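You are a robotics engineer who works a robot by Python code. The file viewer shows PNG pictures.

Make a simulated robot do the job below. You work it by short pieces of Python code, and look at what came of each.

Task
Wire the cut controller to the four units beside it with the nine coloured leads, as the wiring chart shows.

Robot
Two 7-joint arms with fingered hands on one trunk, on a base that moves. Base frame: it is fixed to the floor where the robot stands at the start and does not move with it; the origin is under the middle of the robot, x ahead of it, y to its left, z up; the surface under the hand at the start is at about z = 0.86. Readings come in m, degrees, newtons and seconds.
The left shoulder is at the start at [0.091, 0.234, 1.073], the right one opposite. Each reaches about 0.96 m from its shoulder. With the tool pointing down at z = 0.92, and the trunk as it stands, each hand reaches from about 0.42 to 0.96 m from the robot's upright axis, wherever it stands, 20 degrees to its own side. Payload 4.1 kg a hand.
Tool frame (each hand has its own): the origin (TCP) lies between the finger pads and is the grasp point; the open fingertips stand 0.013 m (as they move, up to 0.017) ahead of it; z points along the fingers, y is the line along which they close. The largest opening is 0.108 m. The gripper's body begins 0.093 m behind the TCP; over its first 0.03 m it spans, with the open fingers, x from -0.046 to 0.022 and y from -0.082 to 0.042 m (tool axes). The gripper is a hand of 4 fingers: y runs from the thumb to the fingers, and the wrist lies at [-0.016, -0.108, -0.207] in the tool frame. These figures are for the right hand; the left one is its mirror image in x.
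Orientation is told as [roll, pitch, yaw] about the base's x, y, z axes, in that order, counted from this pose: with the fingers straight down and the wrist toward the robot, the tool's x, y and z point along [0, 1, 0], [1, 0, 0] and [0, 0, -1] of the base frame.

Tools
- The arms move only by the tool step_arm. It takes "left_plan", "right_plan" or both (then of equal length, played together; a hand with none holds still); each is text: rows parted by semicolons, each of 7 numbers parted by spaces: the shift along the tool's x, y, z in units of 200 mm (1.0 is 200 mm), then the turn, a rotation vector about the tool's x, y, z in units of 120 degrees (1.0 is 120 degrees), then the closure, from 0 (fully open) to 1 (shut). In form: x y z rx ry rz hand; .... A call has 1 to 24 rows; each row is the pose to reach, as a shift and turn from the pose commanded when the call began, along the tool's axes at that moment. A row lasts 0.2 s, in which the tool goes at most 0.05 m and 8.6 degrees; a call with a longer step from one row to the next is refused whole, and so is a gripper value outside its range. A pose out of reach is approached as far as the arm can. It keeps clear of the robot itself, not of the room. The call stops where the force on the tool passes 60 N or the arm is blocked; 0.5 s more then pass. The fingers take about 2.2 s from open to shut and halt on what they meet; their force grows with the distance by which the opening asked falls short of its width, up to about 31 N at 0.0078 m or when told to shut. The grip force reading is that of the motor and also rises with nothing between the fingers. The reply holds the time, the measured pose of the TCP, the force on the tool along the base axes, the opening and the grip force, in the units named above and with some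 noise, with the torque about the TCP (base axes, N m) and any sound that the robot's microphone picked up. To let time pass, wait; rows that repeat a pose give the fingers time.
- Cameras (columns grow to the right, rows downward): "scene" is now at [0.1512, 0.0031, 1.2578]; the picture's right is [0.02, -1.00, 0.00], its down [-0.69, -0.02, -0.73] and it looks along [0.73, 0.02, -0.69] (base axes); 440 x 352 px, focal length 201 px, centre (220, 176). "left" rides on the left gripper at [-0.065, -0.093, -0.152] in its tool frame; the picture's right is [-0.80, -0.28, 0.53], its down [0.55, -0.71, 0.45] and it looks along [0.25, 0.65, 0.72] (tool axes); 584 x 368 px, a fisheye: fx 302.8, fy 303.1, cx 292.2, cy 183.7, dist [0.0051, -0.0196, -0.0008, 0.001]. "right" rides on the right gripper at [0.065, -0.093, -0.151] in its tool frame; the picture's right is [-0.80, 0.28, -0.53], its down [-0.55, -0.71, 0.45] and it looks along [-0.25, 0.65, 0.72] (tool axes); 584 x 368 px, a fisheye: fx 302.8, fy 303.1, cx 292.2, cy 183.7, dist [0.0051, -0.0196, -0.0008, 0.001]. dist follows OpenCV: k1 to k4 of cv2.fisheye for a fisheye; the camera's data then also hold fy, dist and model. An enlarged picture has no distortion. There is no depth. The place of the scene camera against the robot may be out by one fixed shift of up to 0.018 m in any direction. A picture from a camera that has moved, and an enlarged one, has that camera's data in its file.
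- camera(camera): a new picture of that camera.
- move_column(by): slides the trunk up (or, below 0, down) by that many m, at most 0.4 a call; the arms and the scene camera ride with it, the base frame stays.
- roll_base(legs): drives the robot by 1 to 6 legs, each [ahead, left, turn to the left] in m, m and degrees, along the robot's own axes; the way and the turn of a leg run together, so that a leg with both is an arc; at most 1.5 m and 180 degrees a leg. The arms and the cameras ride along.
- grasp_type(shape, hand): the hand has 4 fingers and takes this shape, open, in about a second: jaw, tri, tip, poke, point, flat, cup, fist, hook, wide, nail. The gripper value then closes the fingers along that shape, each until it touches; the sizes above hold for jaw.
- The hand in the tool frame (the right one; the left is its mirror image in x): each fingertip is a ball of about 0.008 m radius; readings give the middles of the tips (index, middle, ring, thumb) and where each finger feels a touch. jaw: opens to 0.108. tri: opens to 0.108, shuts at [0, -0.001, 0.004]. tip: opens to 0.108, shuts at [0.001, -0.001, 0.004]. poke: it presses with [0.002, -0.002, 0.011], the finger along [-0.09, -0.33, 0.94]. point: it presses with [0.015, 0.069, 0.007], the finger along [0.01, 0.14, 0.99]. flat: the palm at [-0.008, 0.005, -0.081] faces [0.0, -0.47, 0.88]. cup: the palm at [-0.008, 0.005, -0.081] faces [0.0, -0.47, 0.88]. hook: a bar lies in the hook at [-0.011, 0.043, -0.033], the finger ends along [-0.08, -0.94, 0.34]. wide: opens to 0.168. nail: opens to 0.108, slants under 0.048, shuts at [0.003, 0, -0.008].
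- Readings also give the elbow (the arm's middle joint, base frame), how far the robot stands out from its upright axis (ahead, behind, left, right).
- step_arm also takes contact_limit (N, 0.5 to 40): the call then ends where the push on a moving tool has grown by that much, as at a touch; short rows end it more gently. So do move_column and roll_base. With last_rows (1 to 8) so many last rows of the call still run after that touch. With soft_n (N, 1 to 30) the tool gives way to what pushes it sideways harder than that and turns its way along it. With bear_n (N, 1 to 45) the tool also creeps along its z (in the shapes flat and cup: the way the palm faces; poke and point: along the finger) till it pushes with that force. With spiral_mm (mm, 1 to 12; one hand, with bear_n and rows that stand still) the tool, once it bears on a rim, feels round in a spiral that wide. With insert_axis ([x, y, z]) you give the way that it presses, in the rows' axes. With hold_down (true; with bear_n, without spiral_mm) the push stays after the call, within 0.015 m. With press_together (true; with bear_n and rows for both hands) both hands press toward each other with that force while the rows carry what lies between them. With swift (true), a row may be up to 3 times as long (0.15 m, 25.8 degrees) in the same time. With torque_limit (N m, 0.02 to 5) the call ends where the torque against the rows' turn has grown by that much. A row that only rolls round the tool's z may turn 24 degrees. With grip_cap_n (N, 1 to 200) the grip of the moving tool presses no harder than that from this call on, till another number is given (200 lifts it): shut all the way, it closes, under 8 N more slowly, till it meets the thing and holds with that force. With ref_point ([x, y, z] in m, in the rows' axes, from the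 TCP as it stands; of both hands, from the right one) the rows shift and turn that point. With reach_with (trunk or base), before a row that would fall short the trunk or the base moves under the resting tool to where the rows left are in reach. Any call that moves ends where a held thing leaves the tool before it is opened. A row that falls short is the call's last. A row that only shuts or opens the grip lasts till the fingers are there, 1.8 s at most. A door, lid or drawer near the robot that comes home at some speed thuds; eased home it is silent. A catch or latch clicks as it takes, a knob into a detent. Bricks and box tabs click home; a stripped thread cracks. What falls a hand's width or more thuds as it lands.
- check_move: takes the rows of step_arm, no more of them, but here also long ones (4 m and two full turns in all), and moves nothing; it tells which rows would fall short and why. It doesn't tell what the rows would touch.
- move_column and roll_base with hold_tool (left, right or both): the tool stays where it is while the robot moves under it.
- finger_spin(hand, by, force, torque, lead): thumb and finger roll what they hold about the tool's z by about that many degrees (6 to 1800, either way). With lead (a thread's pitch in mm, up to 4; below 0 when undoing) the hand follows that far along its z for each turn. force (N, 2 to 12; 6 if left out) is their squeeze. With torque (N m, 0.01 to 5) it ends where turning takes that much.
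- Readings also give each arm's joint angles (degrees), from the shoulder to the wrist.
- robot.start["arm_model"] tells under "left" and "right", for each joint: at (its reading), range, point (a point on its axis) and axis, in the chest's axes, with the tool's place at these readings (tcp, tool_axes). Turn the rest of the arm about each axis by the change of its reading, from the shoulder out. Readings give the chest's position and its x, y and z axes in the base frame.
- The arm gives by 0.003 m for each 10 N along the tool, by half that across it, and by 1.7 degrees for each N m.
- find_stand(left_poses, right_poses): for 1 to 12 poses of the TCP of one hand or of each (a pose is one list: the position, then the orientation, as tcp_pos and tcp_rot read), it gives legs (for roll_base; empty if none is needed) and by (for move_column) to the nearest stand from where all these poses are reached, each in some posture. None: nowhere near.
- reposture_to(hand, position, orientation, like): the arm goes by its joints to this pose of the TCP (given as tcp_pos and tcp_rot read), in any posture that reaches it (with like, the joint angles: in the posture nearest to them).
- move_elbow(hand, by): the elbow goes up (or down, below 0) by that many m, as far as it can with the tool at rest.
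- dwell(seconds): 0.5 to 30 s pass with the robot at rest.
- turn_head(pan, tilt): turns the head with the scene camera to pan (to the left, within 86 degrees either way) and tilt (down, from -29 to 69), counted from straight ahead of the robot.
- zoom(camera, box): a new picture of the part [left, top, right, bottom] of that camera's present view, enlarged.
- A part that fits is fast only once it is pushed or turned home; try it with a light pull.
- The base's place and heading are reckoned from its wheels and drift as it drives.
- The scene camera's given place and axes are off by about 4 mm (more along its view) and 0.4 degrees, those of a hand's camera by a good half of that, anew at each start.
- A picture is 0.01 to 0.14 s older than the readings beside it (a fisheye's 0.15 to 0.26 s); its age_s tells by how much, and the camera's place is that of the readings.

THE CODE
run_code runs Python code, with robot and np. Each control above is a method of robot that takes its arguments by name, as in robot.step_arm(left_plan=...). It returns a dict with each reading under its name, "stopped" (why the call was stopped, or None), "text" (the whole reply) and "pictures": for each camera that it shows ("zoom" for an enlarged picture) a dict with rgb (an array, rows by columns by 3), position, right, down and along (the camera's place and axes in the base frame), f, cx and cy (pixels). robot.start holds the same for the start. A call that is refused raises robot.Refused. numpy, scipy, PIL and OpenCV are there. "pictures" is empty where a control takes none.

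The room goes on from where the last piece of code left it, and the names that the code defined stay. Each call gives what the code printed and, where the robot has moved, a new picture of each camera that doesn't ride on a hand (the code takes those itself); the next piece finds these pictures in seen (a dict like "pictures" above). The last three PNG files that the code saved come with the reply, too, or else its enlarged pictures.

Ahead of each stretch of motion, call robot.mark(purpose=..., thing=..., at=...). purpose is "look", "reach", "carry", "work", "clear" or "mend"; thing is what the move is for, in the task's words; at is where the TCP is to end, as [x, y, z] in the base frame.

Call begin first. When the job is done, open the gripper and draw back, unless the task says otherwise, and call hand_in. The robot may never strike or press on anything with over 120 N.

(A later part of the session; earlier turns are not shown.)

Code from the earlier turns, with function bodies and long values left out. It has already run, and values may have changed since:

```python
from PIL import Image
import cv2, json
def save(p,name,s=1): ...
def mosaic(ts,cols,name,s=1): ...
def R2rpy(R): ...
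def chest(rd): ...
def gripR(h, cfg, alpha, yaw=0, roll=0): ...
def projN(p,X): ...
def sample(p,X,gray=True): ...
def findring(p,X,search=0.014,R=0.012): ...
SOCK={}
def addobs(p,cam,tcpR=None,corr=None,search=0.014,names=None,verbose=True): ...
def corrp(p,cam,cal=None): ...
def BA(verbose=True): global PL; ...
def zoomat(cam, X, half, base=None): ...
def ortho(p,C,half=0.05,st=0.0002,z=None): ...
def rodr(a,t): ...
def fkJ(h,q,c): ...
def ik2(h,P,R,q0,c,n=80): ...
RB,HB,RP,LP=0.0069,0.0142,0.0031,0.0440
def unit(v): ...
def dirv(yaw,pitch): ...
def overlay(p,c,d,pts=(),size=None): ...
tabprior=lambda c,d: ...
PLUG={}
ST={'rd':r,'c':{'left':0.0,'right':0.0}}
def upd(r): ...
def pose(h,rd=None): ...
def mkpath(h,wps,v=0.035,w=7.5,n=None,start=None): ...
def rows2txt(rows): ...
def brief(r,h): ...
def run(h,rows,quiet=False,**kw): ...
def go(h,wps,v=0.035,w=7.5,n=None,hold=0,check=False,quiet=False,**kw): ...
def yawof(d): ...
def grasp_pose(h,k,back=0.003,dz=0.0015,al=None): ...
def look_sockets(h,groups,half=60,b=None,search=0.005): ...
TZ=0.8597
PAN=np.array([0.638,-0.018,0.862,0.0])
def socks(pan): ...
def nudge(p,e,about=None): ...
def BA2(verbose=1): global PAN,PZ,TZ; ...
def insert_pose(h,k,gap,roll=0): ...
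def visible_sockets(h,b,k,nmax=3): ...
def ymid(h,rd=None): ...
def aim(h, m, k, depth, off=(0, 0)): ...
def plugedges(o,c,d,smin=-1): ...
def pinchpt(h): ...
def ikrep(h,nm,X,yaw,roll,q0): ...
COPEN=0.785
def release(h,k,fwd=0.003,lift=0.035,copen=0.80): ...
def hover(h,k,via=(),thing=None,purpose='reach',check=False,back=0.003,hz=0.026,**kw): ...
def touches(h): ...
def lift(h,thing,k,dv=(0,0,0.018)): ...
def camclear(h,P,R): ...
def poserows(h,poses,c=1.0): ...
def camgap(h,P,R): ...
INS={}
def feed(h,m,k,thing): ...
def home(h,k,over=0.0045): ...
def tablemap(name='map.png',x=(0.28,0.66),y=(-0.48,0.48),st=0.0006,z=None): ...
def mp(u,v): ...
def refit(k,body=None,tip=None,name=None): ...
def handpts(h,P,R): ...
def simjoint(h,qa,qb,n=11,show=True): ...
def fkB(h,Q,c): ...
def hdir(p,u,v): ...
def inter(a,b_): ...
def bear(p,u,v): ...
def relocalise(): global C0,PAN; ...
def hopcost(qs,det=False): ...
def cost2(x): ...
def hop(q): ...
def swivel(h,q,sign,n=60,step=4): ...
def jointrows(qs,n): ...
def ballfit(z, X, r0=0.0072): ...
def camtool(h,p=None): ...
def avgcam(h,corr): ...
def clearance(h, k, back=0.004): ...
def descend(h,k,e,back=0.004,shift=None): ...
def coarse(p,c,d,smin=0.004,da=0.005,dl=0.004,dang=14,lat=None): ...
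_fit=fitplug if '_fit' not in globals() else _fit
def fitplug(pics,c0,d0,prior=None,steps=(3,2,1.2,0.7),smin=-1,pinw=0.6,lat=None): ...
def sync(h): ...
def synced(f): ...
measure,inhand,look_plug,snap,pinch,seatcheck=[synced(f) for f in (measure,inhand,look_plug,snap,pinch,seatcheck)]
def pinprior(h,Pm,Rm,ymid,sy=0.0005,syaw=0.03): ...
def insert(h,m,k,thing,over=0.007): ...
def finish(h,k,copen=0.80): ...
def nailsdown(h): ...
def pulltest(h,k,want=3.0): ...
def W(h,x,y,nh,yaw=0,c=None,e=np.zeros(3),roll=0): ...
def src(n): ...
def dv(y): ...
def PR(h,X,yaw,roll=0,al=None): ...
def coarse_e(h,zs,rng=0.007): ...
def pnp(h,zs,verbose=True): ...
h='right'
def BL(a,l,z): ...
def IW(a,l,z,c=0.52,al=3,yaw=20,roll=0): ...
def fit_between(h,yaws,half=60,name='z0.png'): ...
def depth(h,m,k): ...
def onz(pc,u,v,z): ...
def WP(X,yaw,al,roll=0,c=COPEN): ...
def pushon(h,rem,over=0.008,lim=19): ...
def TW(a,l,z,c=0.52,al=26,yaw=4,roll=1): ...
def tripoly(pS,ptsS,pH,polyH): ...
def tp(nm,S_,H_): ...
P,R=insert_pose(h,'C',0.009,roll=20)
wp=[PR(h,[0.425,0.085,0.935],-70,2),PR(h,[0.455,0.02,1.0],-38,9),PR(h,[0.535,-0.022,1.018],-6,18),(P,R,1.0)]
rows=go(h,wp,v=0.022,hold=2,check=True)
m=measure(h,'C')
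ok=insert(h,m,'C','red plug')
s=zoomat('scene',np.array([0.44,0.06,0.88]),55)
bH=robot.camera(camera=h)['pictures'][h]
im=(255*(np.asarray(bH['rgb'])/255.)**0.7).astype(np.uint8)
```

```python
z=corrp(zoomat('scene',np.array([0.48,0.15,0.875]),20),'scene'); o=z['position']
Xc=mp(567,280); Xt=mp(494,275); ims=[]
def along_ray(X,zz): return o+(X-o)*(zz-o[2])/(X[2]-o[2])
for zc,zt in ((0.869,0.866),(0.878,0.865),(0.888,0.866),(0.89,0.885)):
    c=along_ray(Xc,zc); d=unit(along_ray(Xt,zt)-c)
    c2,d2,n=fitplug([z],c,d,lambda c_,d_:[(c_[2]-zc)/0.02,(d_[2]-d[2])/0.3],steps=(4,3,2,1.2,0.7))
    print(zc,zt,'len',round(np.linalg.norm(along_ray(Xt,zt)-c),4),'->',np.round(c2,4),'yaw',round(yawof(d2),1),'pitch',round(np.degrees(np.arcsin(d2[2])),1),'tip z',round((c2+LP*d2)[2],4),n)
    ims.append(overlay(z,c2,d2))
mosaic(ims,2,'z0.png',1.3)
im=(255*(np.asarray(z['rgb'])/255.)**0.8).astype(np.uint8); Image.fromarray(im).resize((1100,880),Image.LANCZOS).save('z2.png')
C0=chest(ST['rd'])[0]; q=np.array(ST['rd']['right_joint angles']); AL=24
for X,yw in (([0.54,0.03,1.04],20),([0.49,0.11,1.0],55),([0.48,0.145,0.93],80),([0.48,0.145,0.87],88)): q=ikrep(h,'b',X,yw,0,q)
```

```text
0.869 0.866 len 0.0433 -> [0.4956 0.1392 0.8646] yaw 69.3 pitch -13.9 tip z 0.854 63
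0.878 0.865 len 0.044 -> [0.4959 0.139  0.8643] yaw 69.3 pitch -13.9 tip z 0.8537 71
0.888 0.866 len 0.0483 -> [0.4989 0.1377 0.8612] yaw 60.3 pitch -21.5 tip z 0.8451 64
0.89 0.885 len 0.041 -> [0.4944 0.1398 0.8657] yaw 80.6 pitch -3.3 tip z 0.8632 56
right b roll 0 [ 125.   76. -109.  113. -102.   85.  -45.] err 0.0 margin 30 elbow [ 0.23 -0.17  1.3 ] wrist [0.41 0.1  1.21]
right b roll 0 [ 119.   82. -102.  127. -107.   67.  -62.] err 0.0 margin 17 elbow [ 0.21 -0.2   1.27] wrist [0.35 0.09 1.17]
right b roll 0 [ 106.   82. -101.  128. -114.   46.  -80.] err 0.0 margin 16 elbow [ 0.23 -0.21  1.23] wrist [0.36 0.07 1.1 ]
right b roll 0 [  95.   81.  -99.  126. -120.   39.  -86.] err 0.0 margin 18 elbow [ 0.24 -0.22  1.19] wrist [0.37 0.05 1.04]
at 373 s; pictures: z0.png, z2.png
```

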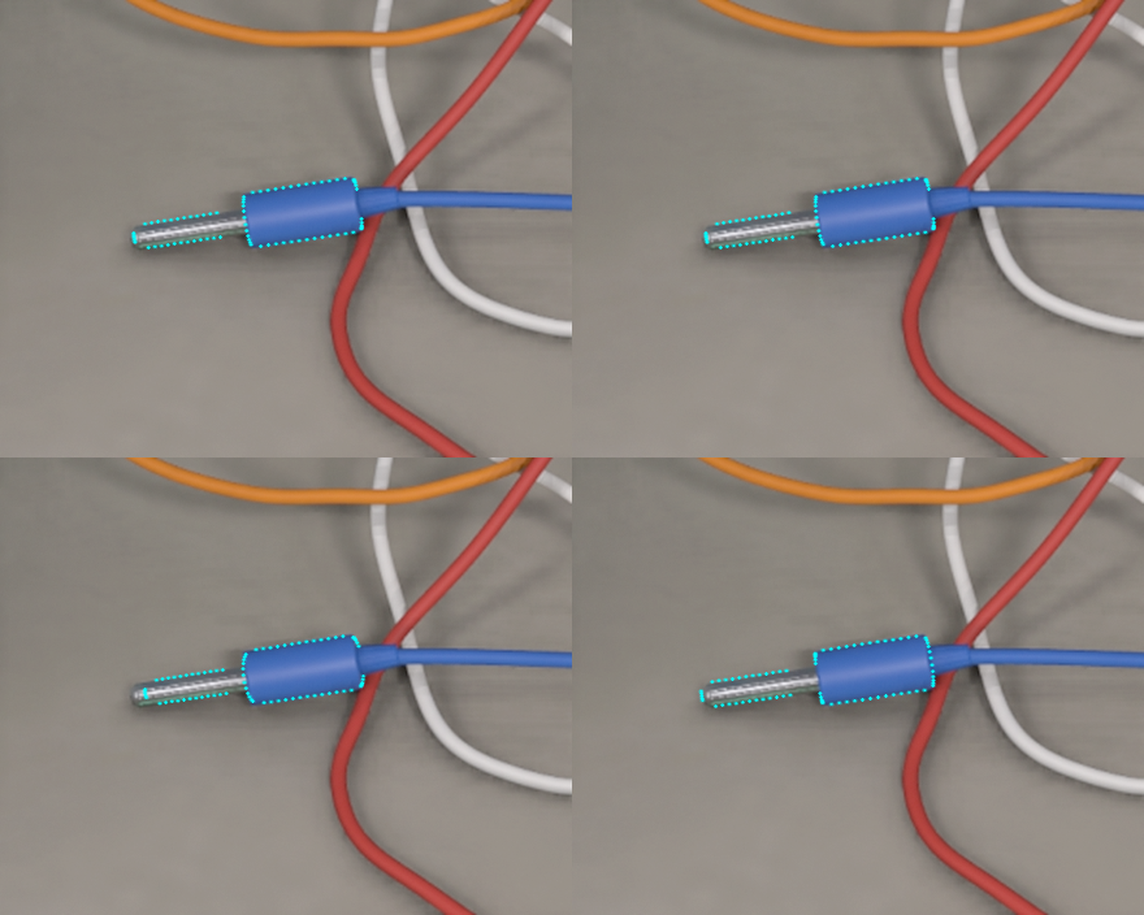

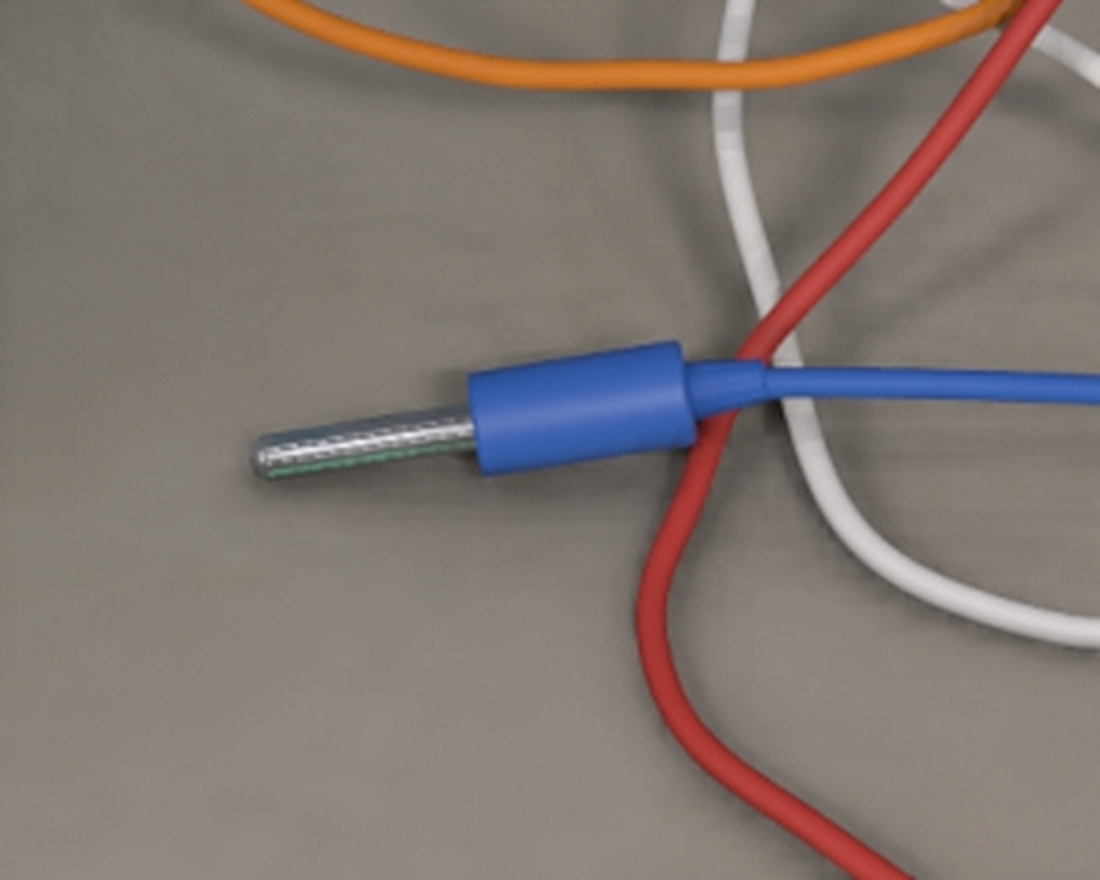

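```python
AL=18; sync(h)
cB=along_ray(np.array([0.4958,0.1391,0.8644]),0.875); dB=unit(dv(69.3)+[0,0,-0.245]); PLUG['blueR']=(cB,dB); print(cB)
X=cB+0.006*dv(69); X[2]=0.903
wp=[WP([0.555,0.02,1.05],15,18,12),WP([0.495,0.115,1.0],50,18,3),WP(X+[-0.004,0.004,0.03],68,18),WP(X,69,18)]
rows=go(h,wp,v=0.03,hold=2,check=True); assert len(rows)<=24
robot.mark(purpose='reach',thing='blue plug',at=WP(cB,69,18)[0].tolist())
r=go(h,wp,v=0.03,hold=2)
sync(h); b=robot.camera(camera=h)['pictures'][h]; save(b,'z1.png',2)
zh=zoomat(h,cB+0.01*dB,60,b); save(zh,'z0.png',1.3)
zs=zoomat('scene',cB,26); save(zs,'z2.png',2)
```

```text
[0.4853 0.1433 0.875 ]
15 rows: every row is in reach
right fingertips at the last pose, as now bent (base frame): [[0.505, 0.146, 0.901], [0.476, 0.131, 0.94], [0.465, 0.114, 0.943], [0.471, 0.157, 0.903]]
right t 376.4 stop None pos [0.4885, 0.152, 0.8937] rot [17.8, -0.2, -20.9] F [0.4, -1.1, -0.1] T [0.02, -0.01, 0.01] gap 0.0235 grip 0.1
   q [112.7, 71.0, -108.2, 128.8, -119.4, 58.5, -60.4] elbow [0.2754, -0.1591, 1.2541]
   | left_mean force: [0.1, -0.52, -0.1]
   | right_mean force: [0.2, 0.25, -0.13]
   | right joints allow a turn about the tool's z of: [360.0, -160.0]
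settled by [ 0.9 -1.5  1.4]
at 376 s; pictures: scene, z1.png, z0.png, z2.png
```

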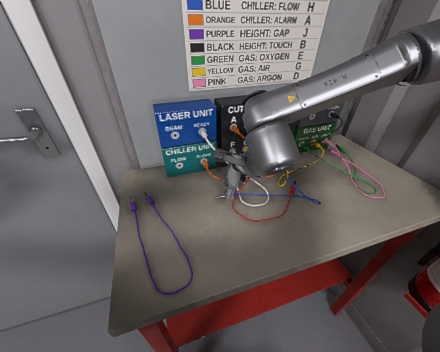

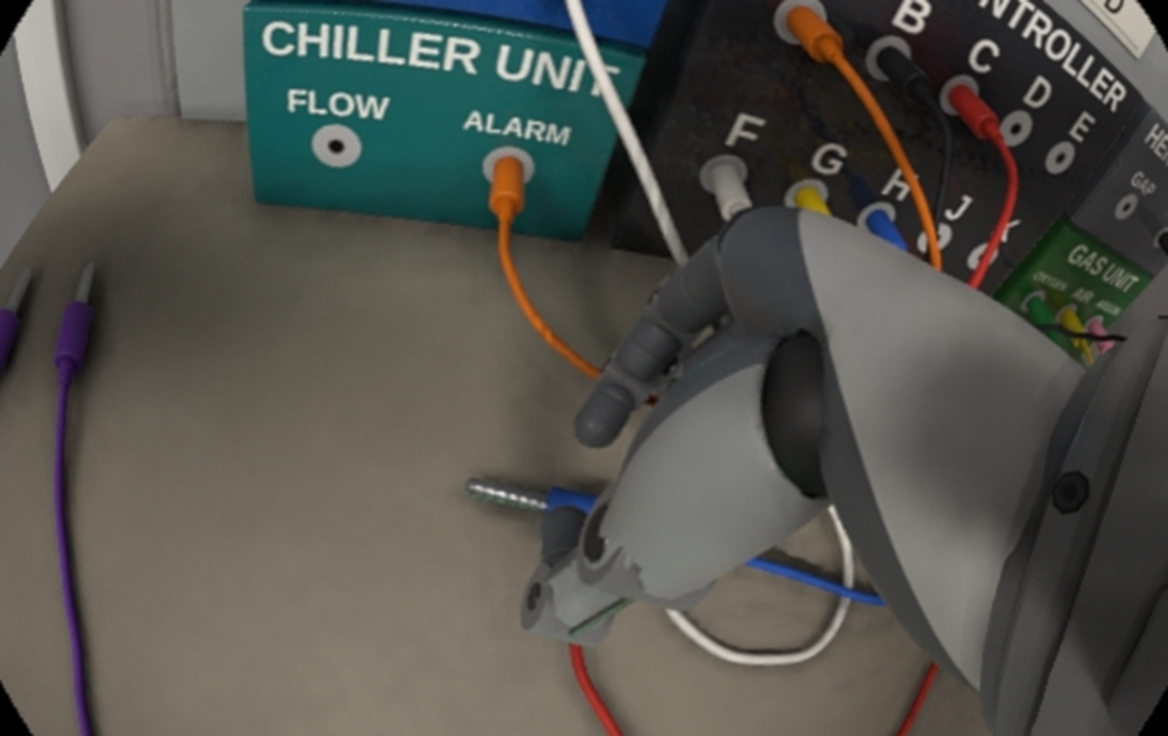

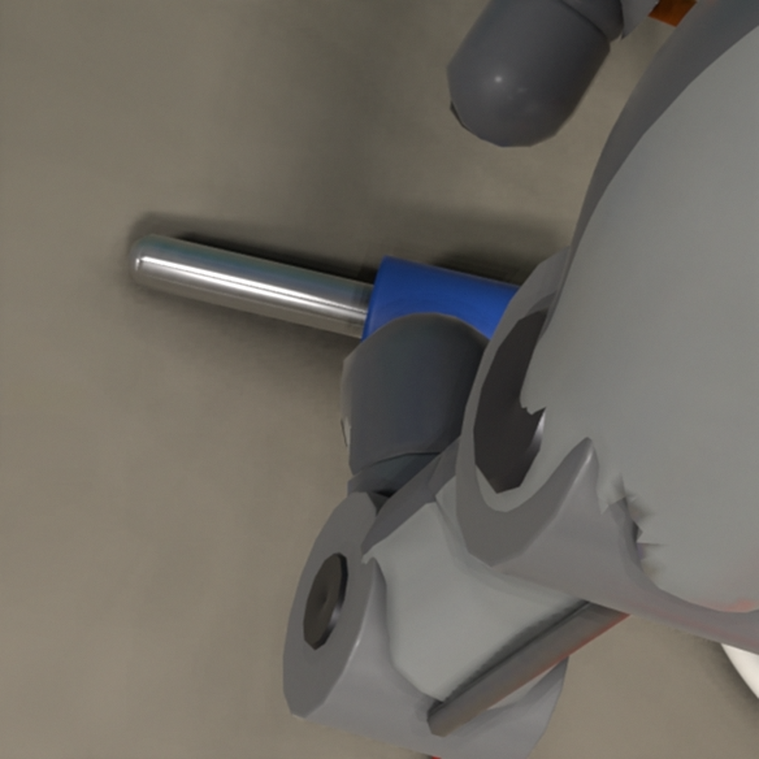

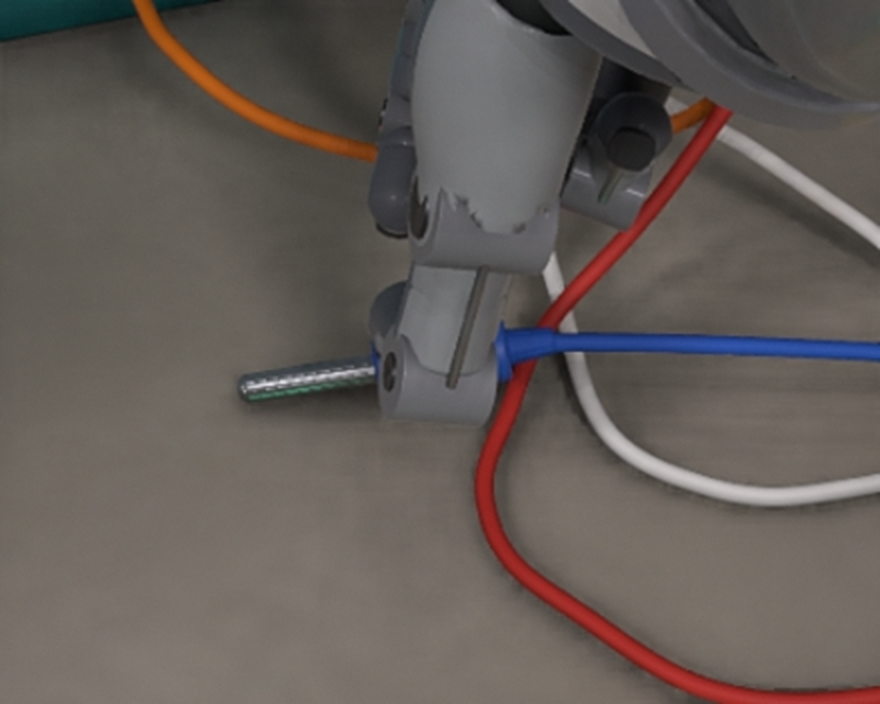

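```python
Pm,Rm=pose(h)
e,ob=pnp(h,[zoomat(h,SOCK[n],50,b) for n in ('FLOW','D','GAP')]); zc=nudge(corrp(zh,h),e,Pm)
c2,d2,n=_fit([zc,z],cB,dB,lambda c_,d_:[((c_+LP*d_)[2]-0.8645)/0.001],(4,3,2,1.2,0.7),-1,1)
print(np.round(c2,4),'yaw',round(yawof(d2),1),'pitch',round(np.degrees(np.arcsin(d2[2])),1),'tip z',round((c2+LP*d2)[2],4),n)
Image.fromarray(np.hstack([cv2.resize(overlay(zc,c2,d2),(704,704)),cv2.resize(overlay(z,c2,d2),(880,704))])).save('z0.png')
```

```text
coarse [-0.   2.5 -3. ]
pnp [('FLOW', 72), ('D', 60), ('E', 72), ('J', 48), ('K', 47), ('GAP', 72), ('D', 60), ('E', 72), ('K', 41), ('GAP', 72)] [-1.28  0.97 -1.64  1.19  2.59  5.12] res 0.7
[0.489  0.1419 0.8714] yaw 73.9 pitch -10.2 tip z 0.8635 106
at 376 s; pictures: z0.png
```

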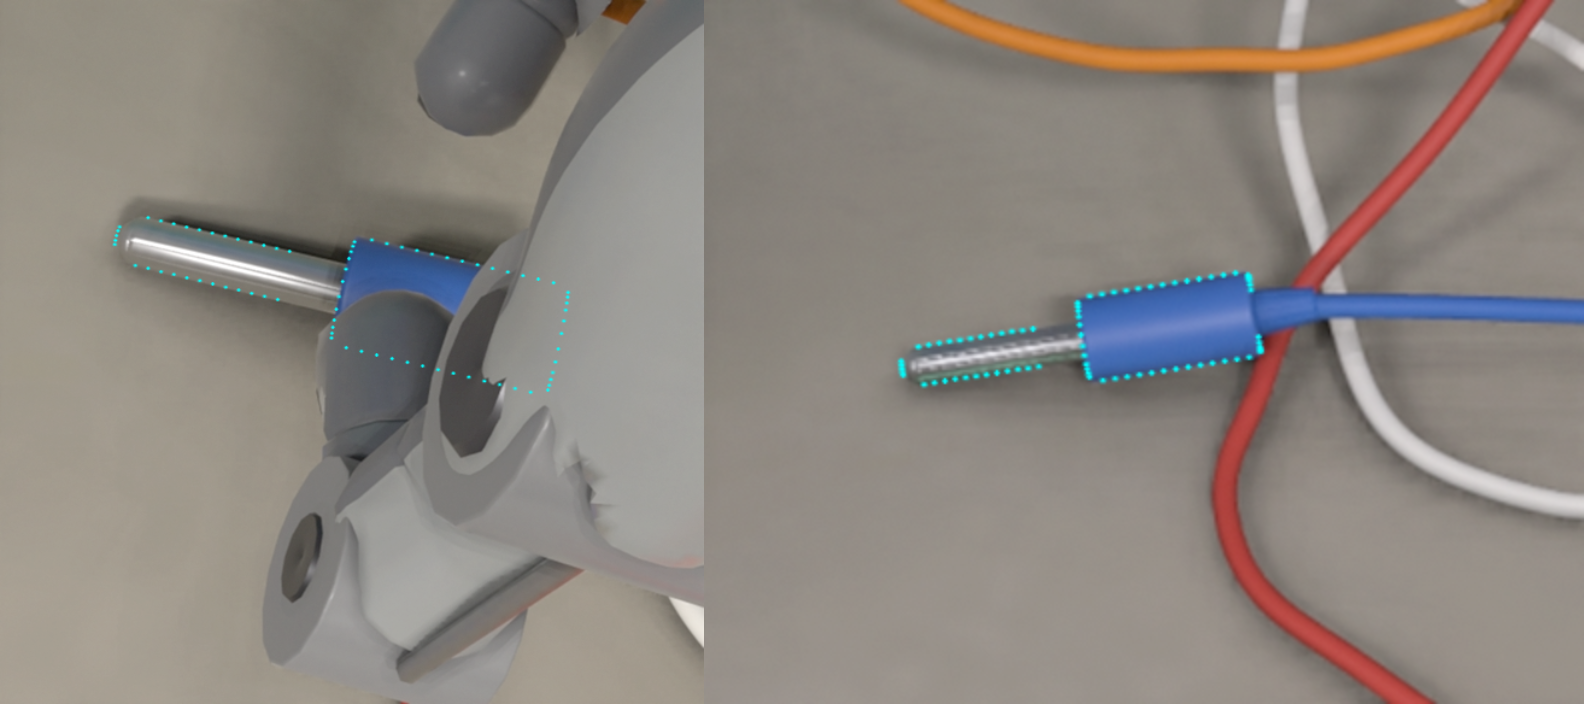

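```python
PLUG['blueR']=(c2,d2); sync(h)
def PW(a,zz,yaw=74):
    X=c2+a*1e-3*dv(yaw); X[2]=TZ+0.008+zz*1e-3; return WP(X-e[:3],yaw,AL)
r=go(h,[PW(4,14),PW(2,5),PW(-2.5,2)],v=0.007,hold=1,contact_limit=4)
sync(h); Pm,Rm=pose(h); b=robot.camera(camera=h)['pictures'][h]
zh=zoomat(h,c2+0.01*d2,60,b); zc=nudge(corrp(zh,h),e,Pm)
c3,d3,n=fitplug([zc],c2,d2,lambda c_,d_:[((c_+LP*d_)[2]-0.8645)/0.0007,(c_[2]-0.870)/0.003],steps=(4,3,2,1.2,0.7),smin=-0.004,pinw=1,lat=None)
pp=Pm+e[:3]+Rm@pinchpt(h); print(np.round(c3,4),yawof(d3),np.degrees(np.arcsin(d3[2])),n,'ahead',(c3-pp)@d3*1000,'lat',(c3-pp)@Rm[:,1]*1000,'dz',(c3-pp)[2]*1000)
Image.fromarray(overlay(zc,c3,d3)).resize((730,730)).save('z0.png')
zs=zoomat('scene',cB,24); save(zs,'z2.png',2)
```

```text
right t 378.4 stop None pos [0.489, 0.1404, 0.8622] rot [18.0, 0.0, -15.7] F [0.9, 0.3, 0.6] T [-0.02, -0.03, 0.03] gap 0.0235 grip 0.0
   q [109.0, 72.6, -110.3, 128.5, -124.7, 52.4, -63.8] elbow [0.2702, -0.1698, 1.2384]
   | right joints allow a turn about the tool's z of: [360.0, -150.0]
settled by [ 0.9 -0.1  2.8]
[0.4867 0.1428 0.8731] 73.07045384395931 -12.03223747007201 55 ahead 1.6167756917924079 lat -1.3449070134596266 dz 1.7073246338465964
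at 378 s; pictures: scene, z0.png, z2.png
```

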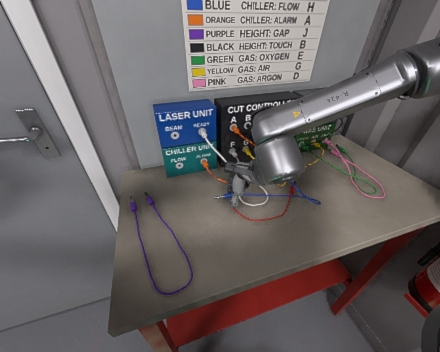

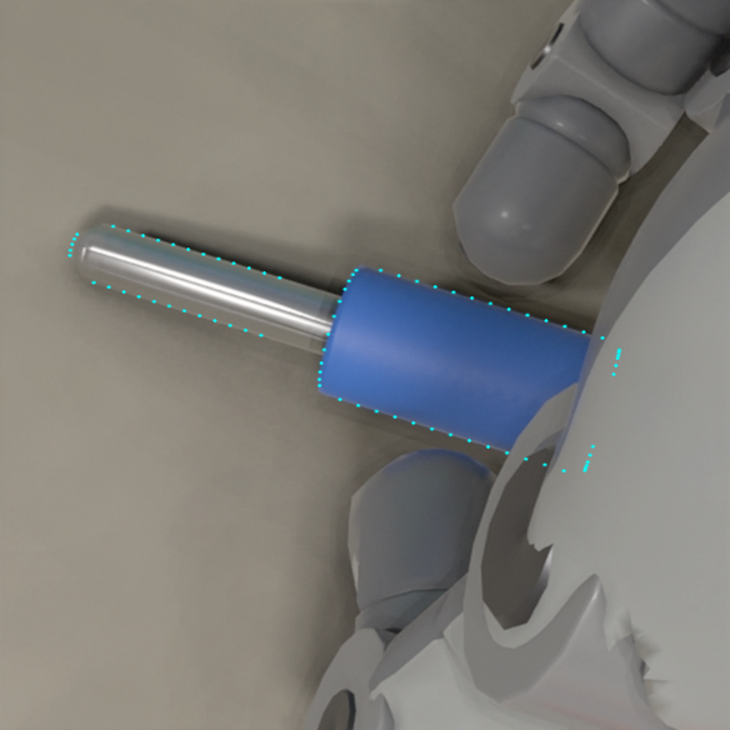

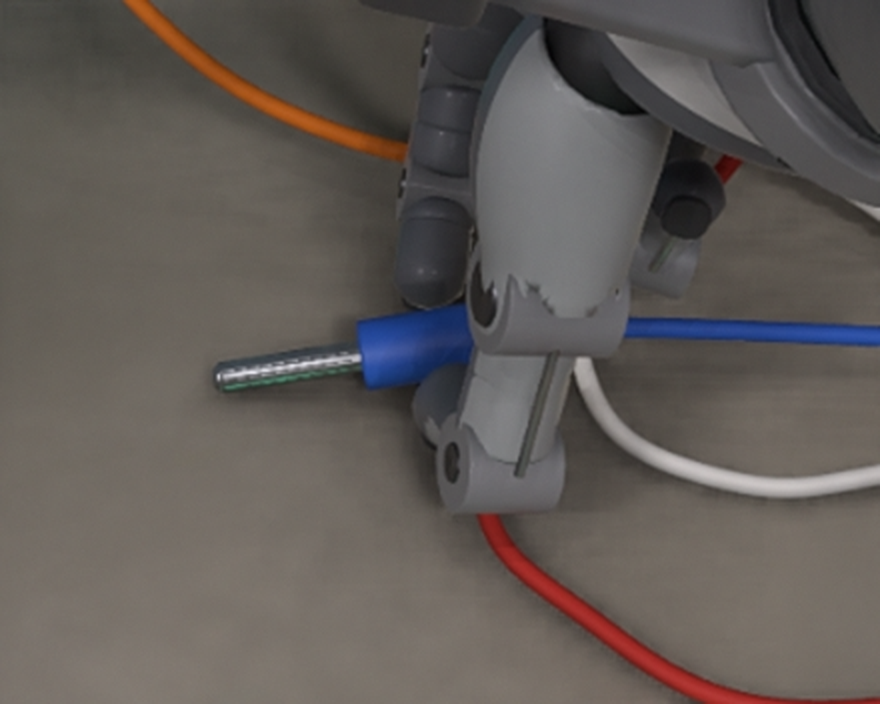

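```python
sync(h); Pm,Rm=pose(h); sh=Rm.T@(-0.0025*dv(74)+[0,0,0.0005])
r=run(h,np.array([np.r_[sh,0,0,0,COPEN]]+[np.r_[sh,0,0,0,1.0]]*3),grip_cap_n=5)
AL=28
if 0.005<r['right_finger_gap']<0.014: lift(h,'blue plug','FLOW',dv=(0.001,0.005,0.018))
else: snap(h,'z0.png')
zs=zoomat('scene',cB,30); save(zs,'z2.png',2)
```

```text
right t 380.2 stop None pos [0.4883, 0.1384, 0.8637] rot [18.0, 0.0, -15.7] F [-0.1, -0.6, 0.0] T [0.0, 0.02, -0.01] gap 0.0081 grip 5.0
   q [109.0, 73.0, -110.4, 128.7, -124.7, 52.3, -64.0] elbow [0.2688, -0.1735, 1.2355]
   | left_mean force: [0.04, 0.07, 0.08]
   | right_mean force: [-0.18, 0.21, 0.22]
   | right_touch: [[0.0014, 0.0063, -0.006], -, -, [0.0015, -0.0073, -0.0072]]
   | right joints allow a turn about the tool's z of: [360.0, -150.0]
right t 381.9 stop None pos [0.4907, 0.1437, 0.8823] rot [18.0, 0.0, -15.8] F [0.3, 0.0, -0.6] T [0.01, -0.01, -0.01] gap 0.0074 grip 25.9
   q [111.1, 73.4, -109.7, 128.1, -121.1, 52.7, -66.2] elbow [0.2664, -0.1714, 1.246]
   | right_touch: [[0.0017, 0.005, -0.0069], -, -, [0.0001, -0.0073, -0.0062]]
   | right joints allow a turn about the tool's z of: [360.0, -150.0]
settled by [ 1.  -0.5  0.9]
held: ahead of pinch 5.1, below 3.5 mm, alpha 28.9, yaw 0.7, n 45 tips [ 0.0029  0.0101 -0.0079] [ 0.002  -0.0122 -0.0086]
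at 383 s; pictures: scene, z0.png, z2.png
```

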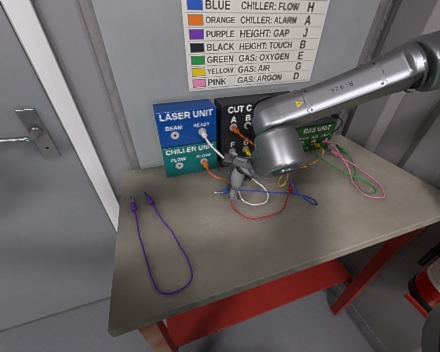

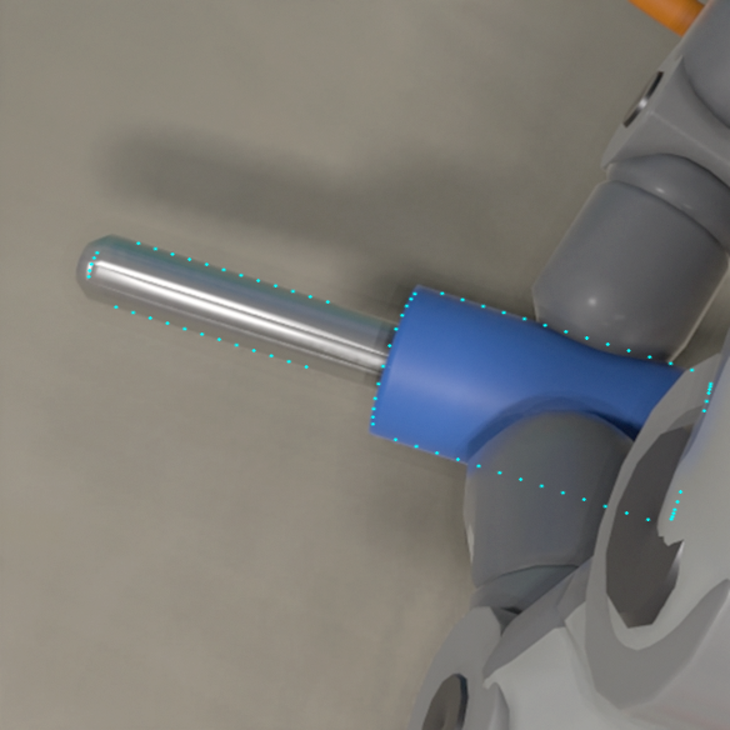

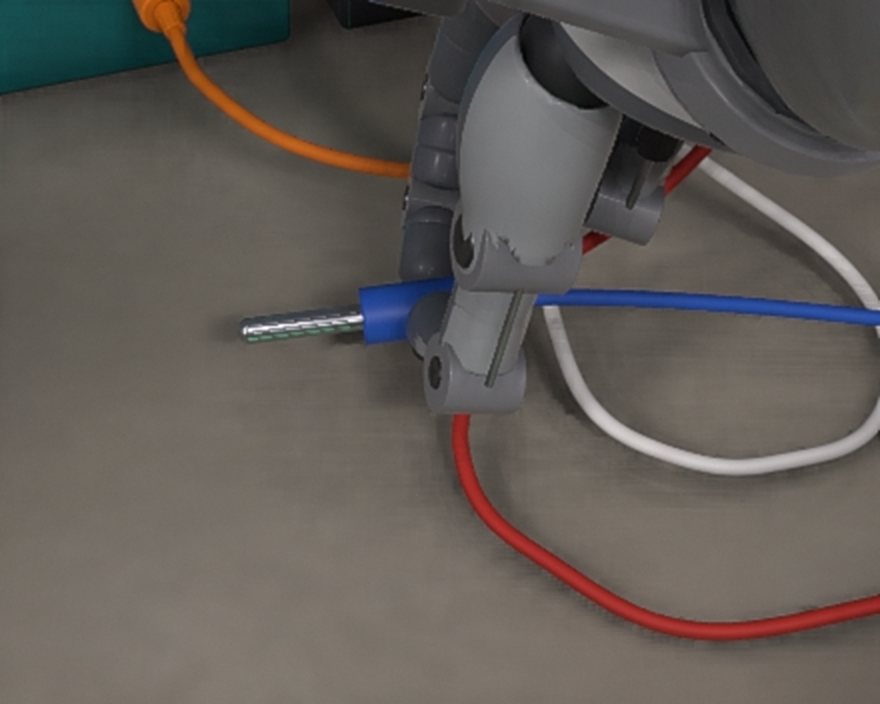

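```python
PLUG.pop('blueR',None); sync(h)
P,R=insert_pose(h,'FLOW',0.008,roll=0); print(P,R2rpy(R))
wp=[PR(h,[0.495,0.215,0.912],48,al=22),PR(h,[0.545,0.257,0.908],13,al=27),(P,R,1.0)]
rows=go(h,wp,v=0.018,hold=2,check=True); assert len(rows)<=24
r=go(h,wp,v=0.018,hold=2)
m=measure(h,'FLOW'); camclear(h,*aim(h,m,'FLOW',0.03))
s=zoomat('scene',np.array([0.48,0.08,0.89]),65); save(s,'z2.png',2.4)
```

```text
[0.5838 0.2564 0.8961] [ 28.8803  -0.0051 -89.3412]
15 rows: every row is in reach
right fingertips at the last pose, as now bent (base frame): [[0.581, 0.247, 0.903], [0.544, 0.258, 0.946], [0.524, 0.261, 0.944], [0.58, 0.269, 0.903]]
right t 386.4 stop None pos [0.584, 0.2581, 0.8944] rot [28.8, -0.2, -89.4] F [-0.1, -0.8, -0.5] T [0.03, -0.02, -0.01] gap 0.0071 grip 25.8
   q [109.7, 30.6, -101.3, 90.5, -99.9, 98.5, -3.6] elbow [0.3997, 0.0755, 1.2201]
   | left_mean force: [0.14, -0.01, -0.2]
   | right_mean force: [0.26, 0.03, -0.03]
   | right_touch: [[0.0025, 0.0059, -0.0059], -, -, [0.0009, -0.0074, -0.0051]]
   | right joints allow a turn about the tool's z of: [200.0, -230.0]
settled by [-1.1 -2.6  1.1]
coarse [-0.5 -0.5 -3. ]
pnp [('FLOW', 72), ('BEAM', 72), ('K', 41), ('K', 41)] [-1.81  0.85 -0.97  1.98 -0.73  3.06] res 0.3
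tool (array([ 0.0056, -0.0008, -0.0027]), array([ 0.916 , -0.0299,  0.4001])) n 48 | tip-socket mm [-10.56   2.18   2.52] yaw,pitch 2.58 5.26
camera housing: gap to panel -0.4 mm, lowest z 1.051, optical centre gap 13.4
at 386 s; pictures: scene, z0.png, z2.png
```

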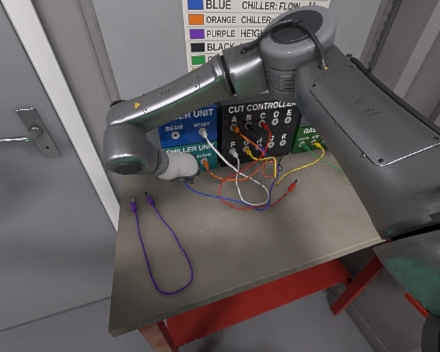

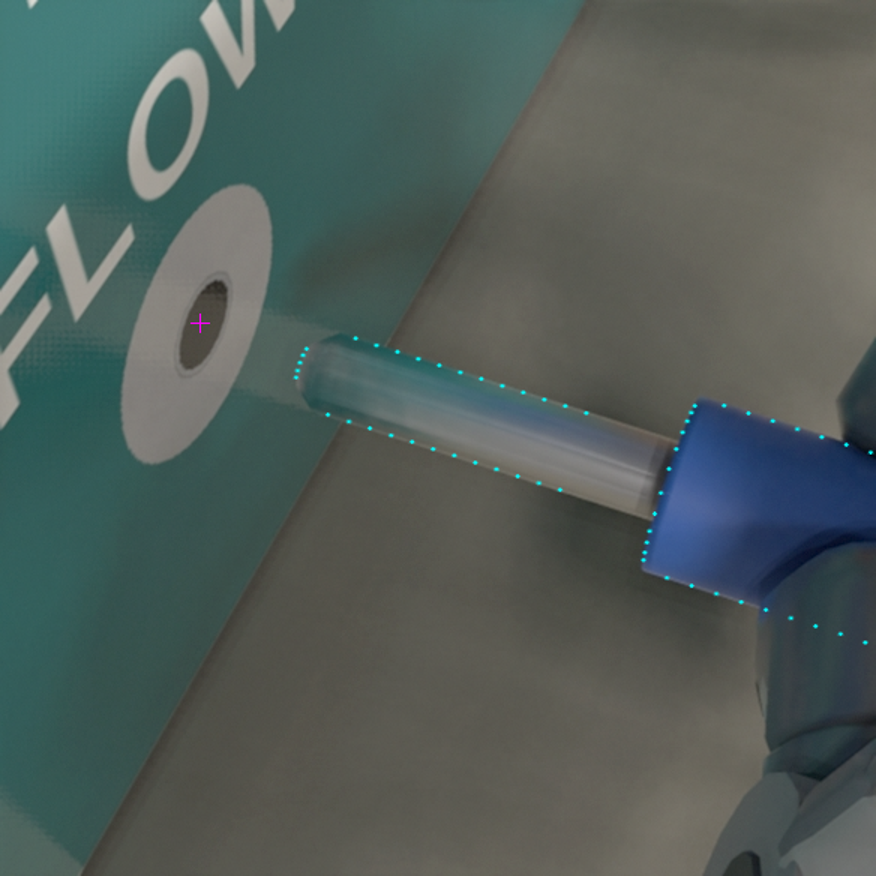

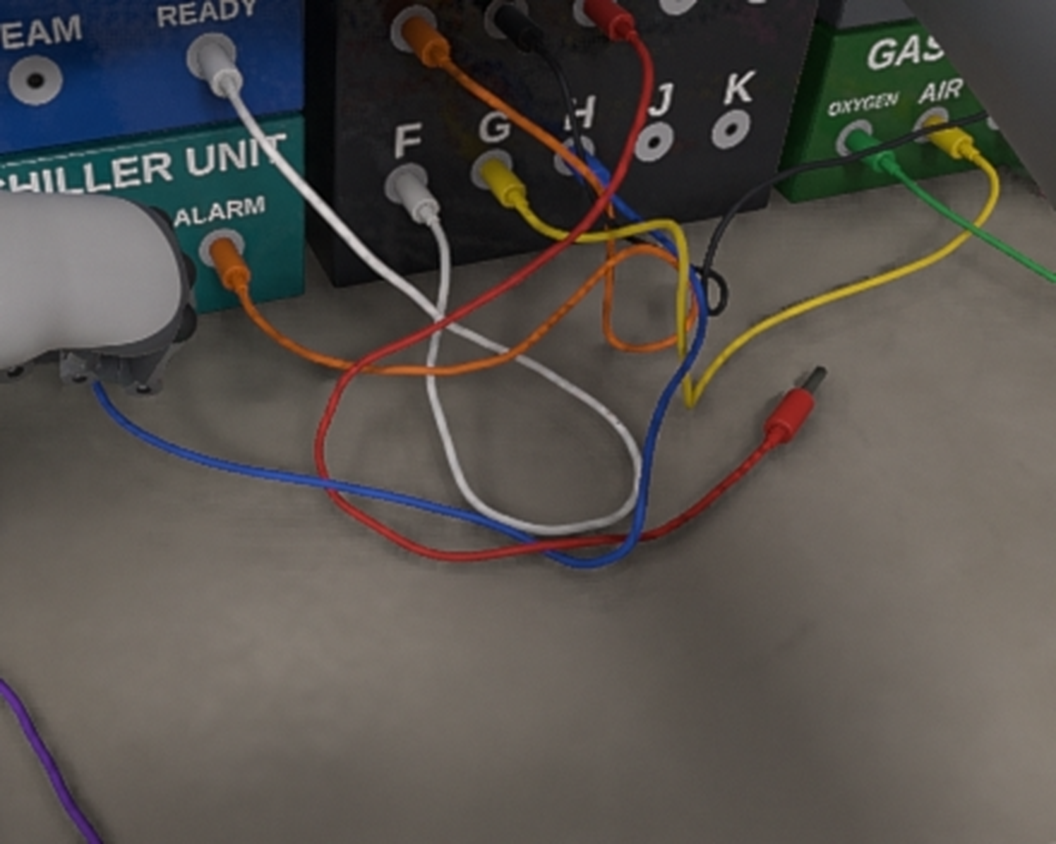

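```python
def camgap(h,P,R):
    s=1 if h=='right' else -1
    o=np.array([s*0.065,-0.093,-0.1515]); rt=np.array([-0.8,s*0.28,-s*0.53]); dn=np.array([-s*0.55,-0.71,0.45]); al=np.array([-s*0.25,0.65,0.72])
    pts=np.array([P+R@(o+a*0.011*rt+b*0.011*dn-c*al) for a in(1,-1) for b in (1,-1) for c in (-0.002,0.02)])
    return PAN[0]-pts[:,0].max() if pts[:,2].min()<1.083 and pts[:,1].min()<0.315 else 0.05
r=go(h,[aim(h,m,'FLOW',-0.006)],v=0.005,w=3,hold=1)
m=measure(h,'FLOW'); camclear(h,*aim(h,m,'FLOW',0.03)); print(camgap(h,*aim(h,m,'FLOW',0.03)))
```

```text
right t 387.9 stop None pos [0.5868, 0.2574, 0.896] rot [23.7, -0.2, -92.1] F [-0.7, 0.3, -0.9] T [-0.02, 0.03, 0.02] gap 0.0071 grip 26.1
   q [109.0, 30.1, -100.5, 85.3, -95.9, 100.2, -8.5] elbow [0.4037, 0.0749, 1.2143]
   | right_touch: [[0.0022, 0.0056, -0.0078], -, -, [0.0018, -0.0077, -0.0064]]
   | right joints allow a turn about the tool's z of: [190.0, -220.0]
settled by [-0.1 -2.4  1.8]
coarse [-2.  -0.5 -3. ]
pnp [('FLOW', 72), ('BEAM', 72)] [-2.92  1.36 -1.34  0.52 -0.85  0.19] res 0.1
tool (array([ 0.0057, -0.0006, -0.0027]), array([ 0.9165, -0.033 ,  0.3986])) n 48 | tip-socket mm [-7.14 -0.08  0.3 ] yaw,pitch -0.01 0.27
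camera housing: gap to panel -1.8 mm, lowest z 1.052, optical centre gap 12.1
0.05
at 388 s; pictures: scene, z0.png
```

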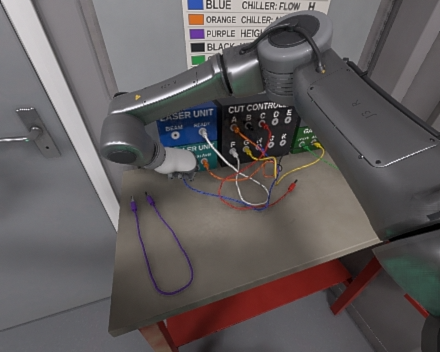

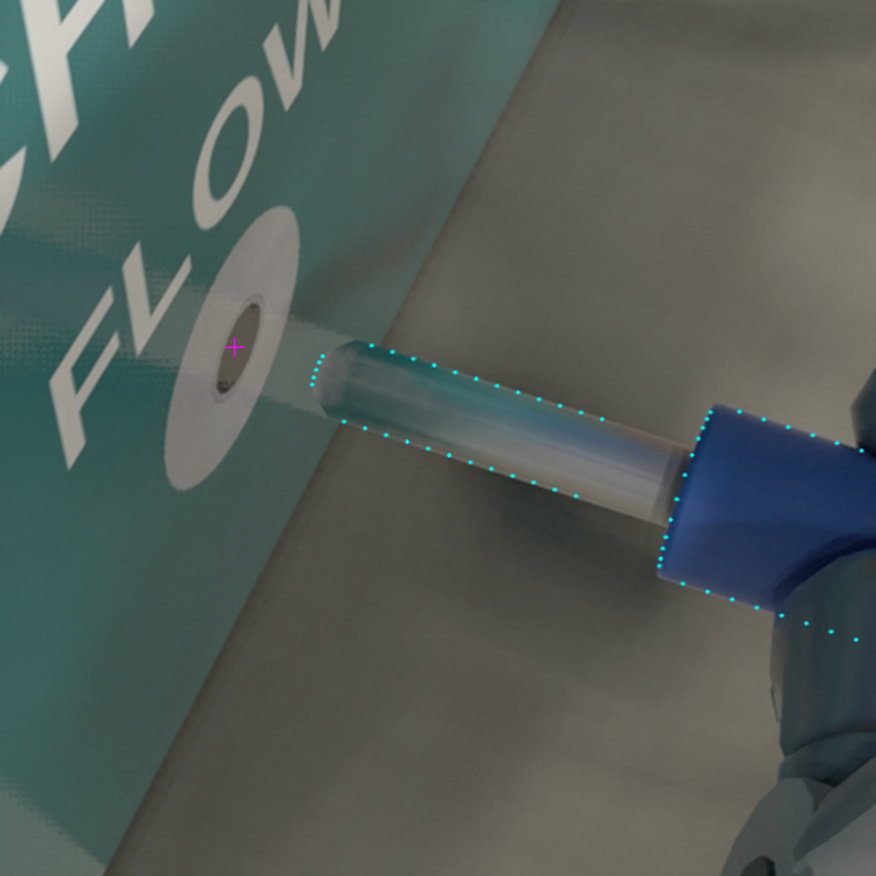

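```python
ok=insert(h,m,'FLOW','blue plug'); print(ok); depth(h,m,'FLOW')
```

```text
right t 390.5 stop stopped in row 9 (right hand): the force on the tool changed by as much as was asked; the commanded pose now lies on the row's line, as far along as the tool got pos [0.6045, 0.257, 0.8961] rot [23.2, 0.0, -92.1] F [-2.5, -0.7, -1.0] T [-0.03, 0.01, -0.02] gap 0.0072 grip 26.2
   q [108.5, 29.4, -100.6, 81.1, -96.2, 99.6, -12.2] elbow [0.4036, 0.081, 1.2082]
   | right_touch: [[0.0019, 0.0054, -0.0069], -, -, [0.0013, -0.0071, -0.0056]]
   | right joints allow a turn about the tool's z of: [200.0, -220.0]
   | stopped in row 9 (right hand): the force on the tool changed by as much as was asked; the commanded pose now lies on the row's line, as far along as the tool got
depth by readings 10.7 mm
settled by [-0.1 -1.7  2.2]
FEED NOT CLEAN
False
depth est [10.6  0.1  0.4]
at 391 s; pictures: scene, z0.png
```

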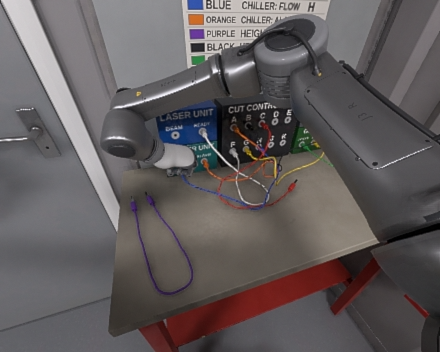

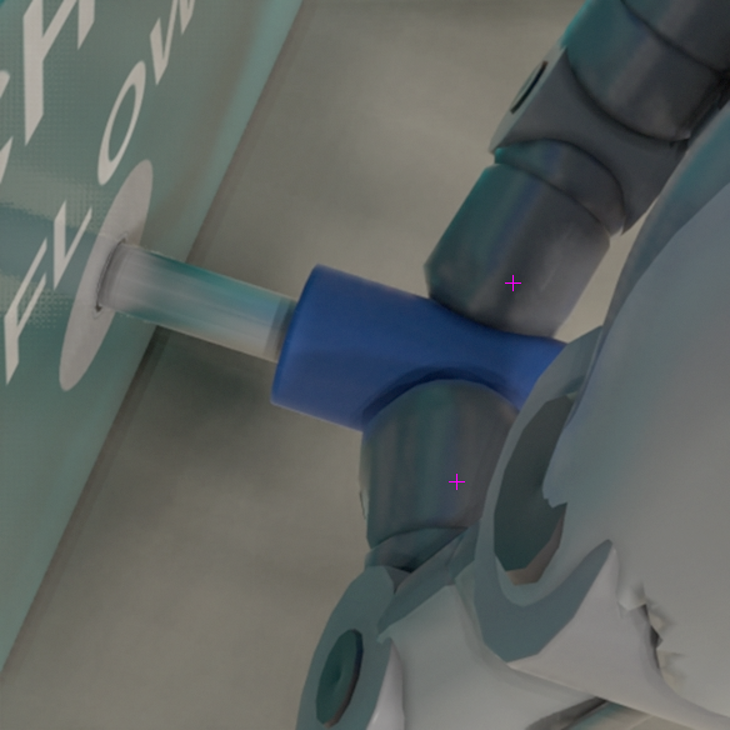

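```python
INS[h]['dep']=0.0108
r=home(h,'FLOW',0.007); snap(h,'z0.png'); depth(h,m,'FLOW')
```

```text
lean 0.0 cam gap 50.0
right t 393.0 stop stopped in row 10 (right hand): the force on the tool changed by as much as was asked; the commanded pose now lies on the row's line, as far along as the tool got pos [0.6245, 0.2574, 0.8955] rot [23.2, 0.0, -91.9] F [-6.2, -1.0, 0.3] T [0.04, -0.02, 0.0] gap 0.0067 grip 26.0
   q [107.9, 28.5, -100.9, 76.9, -97.2, 98.7, -15.4] elbow [0.4055, 0.0832, 1.2059]
   | right_touch: [[0.0019, 0.0059, -0.0059], -, -, [0.0007, -0.006, -0.0043]]
   | right joints allow a turn about the tool's z of: [200.0, -220.0]
   | heard: snap
   | stopped in row 10 (right hand): the force on the tool changed by as much as was asked; the commanded pose now lies on the row's line, as far along as the tool got
settled by [-0.7 -2.8  1.4]
depth est [30.1 -0.6 -1. ]
at 393 s; pictures: scene, z0.png
```

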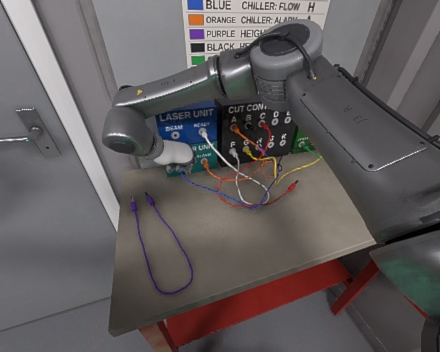

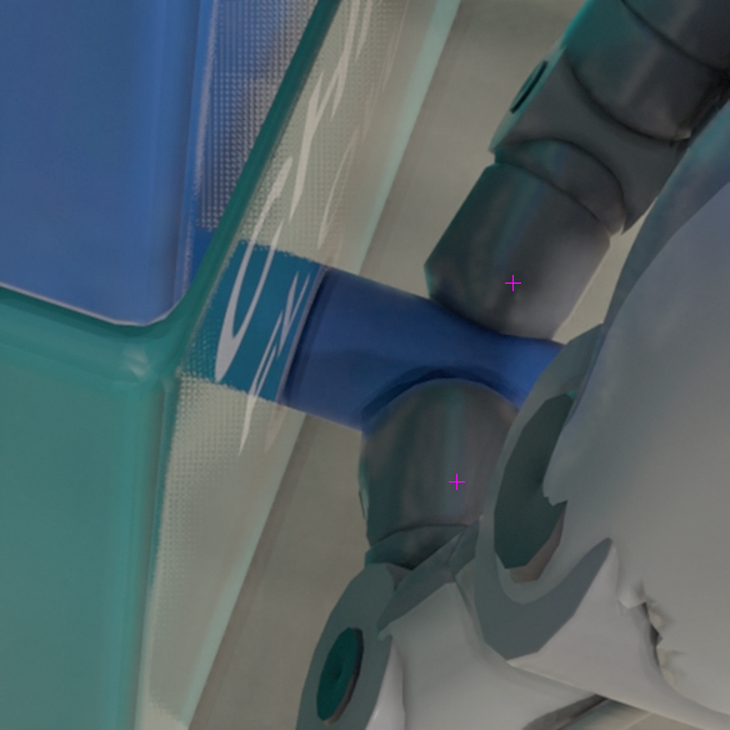

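```python
print(finish(h,'FLOW',copen=COPEN))
tablemap(x=(0.26,0.66))
s=zoomat('scene',np.array([0.48,0.06,0.89]),55); save(s,'z2.png',2.6)
sync(h); bH=robot.camera(camera=h)['pictures'][h]; im=(255*(np.asarray(bH['rgb'])/255.)**0.7).astype(np.uint8); Image.fromarray(im).resize((584*2,368*2),Image.LANCZOS).save('z1.png')
```

```text
right t 394.7 stop None pos [0.6239, 0.2562, 0.896] rot [23.2, 0.0, -92.0] F [5.1, -0.1, -0.3] T [-0.01, 0.03, -0.06] gap 0.0066 grip 26.2
   q [108.0, 28.7, -100.8, 77.3, -97.1, 98.8, -15.0] elbow [0.4053, 0.0829, 1.206]
   | left_mean force: [0.0, -0.21, 0.3]
   | right_mean force: [4.22, -0.37, -0.18]
   | right_touch: [[0.0026, 0.006, -0.0057], -, -, [0.0016, -0.0056, -0.0052]]
   | right joints allow a turn about the tool's z of: [200.0, -220.0]
settled by [-1.4 -0.5  0.7]
pull 4.2 N
right t 397.5 stop None pos [0.5961, 0.2575, 0.9262] rot [23.2, 0.0, -91.9] F [0.1, -0.2, -0.3] T [-0.01, 0.08, 0.0] gap 0.0239 grip 0.1
   q [110.9, 31.1, -99.3, 82.9, -94.7, 101.6, -12.6] elbow [0.3945, 0.0736, 1.2309]
   | right joints allow a turn about the tool's z of: [200.0, -220.0]
True
settled by [-0.4  0.1  2.6]
at 398 s; pictures: scene, map.png, z2.png, z1.png
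```

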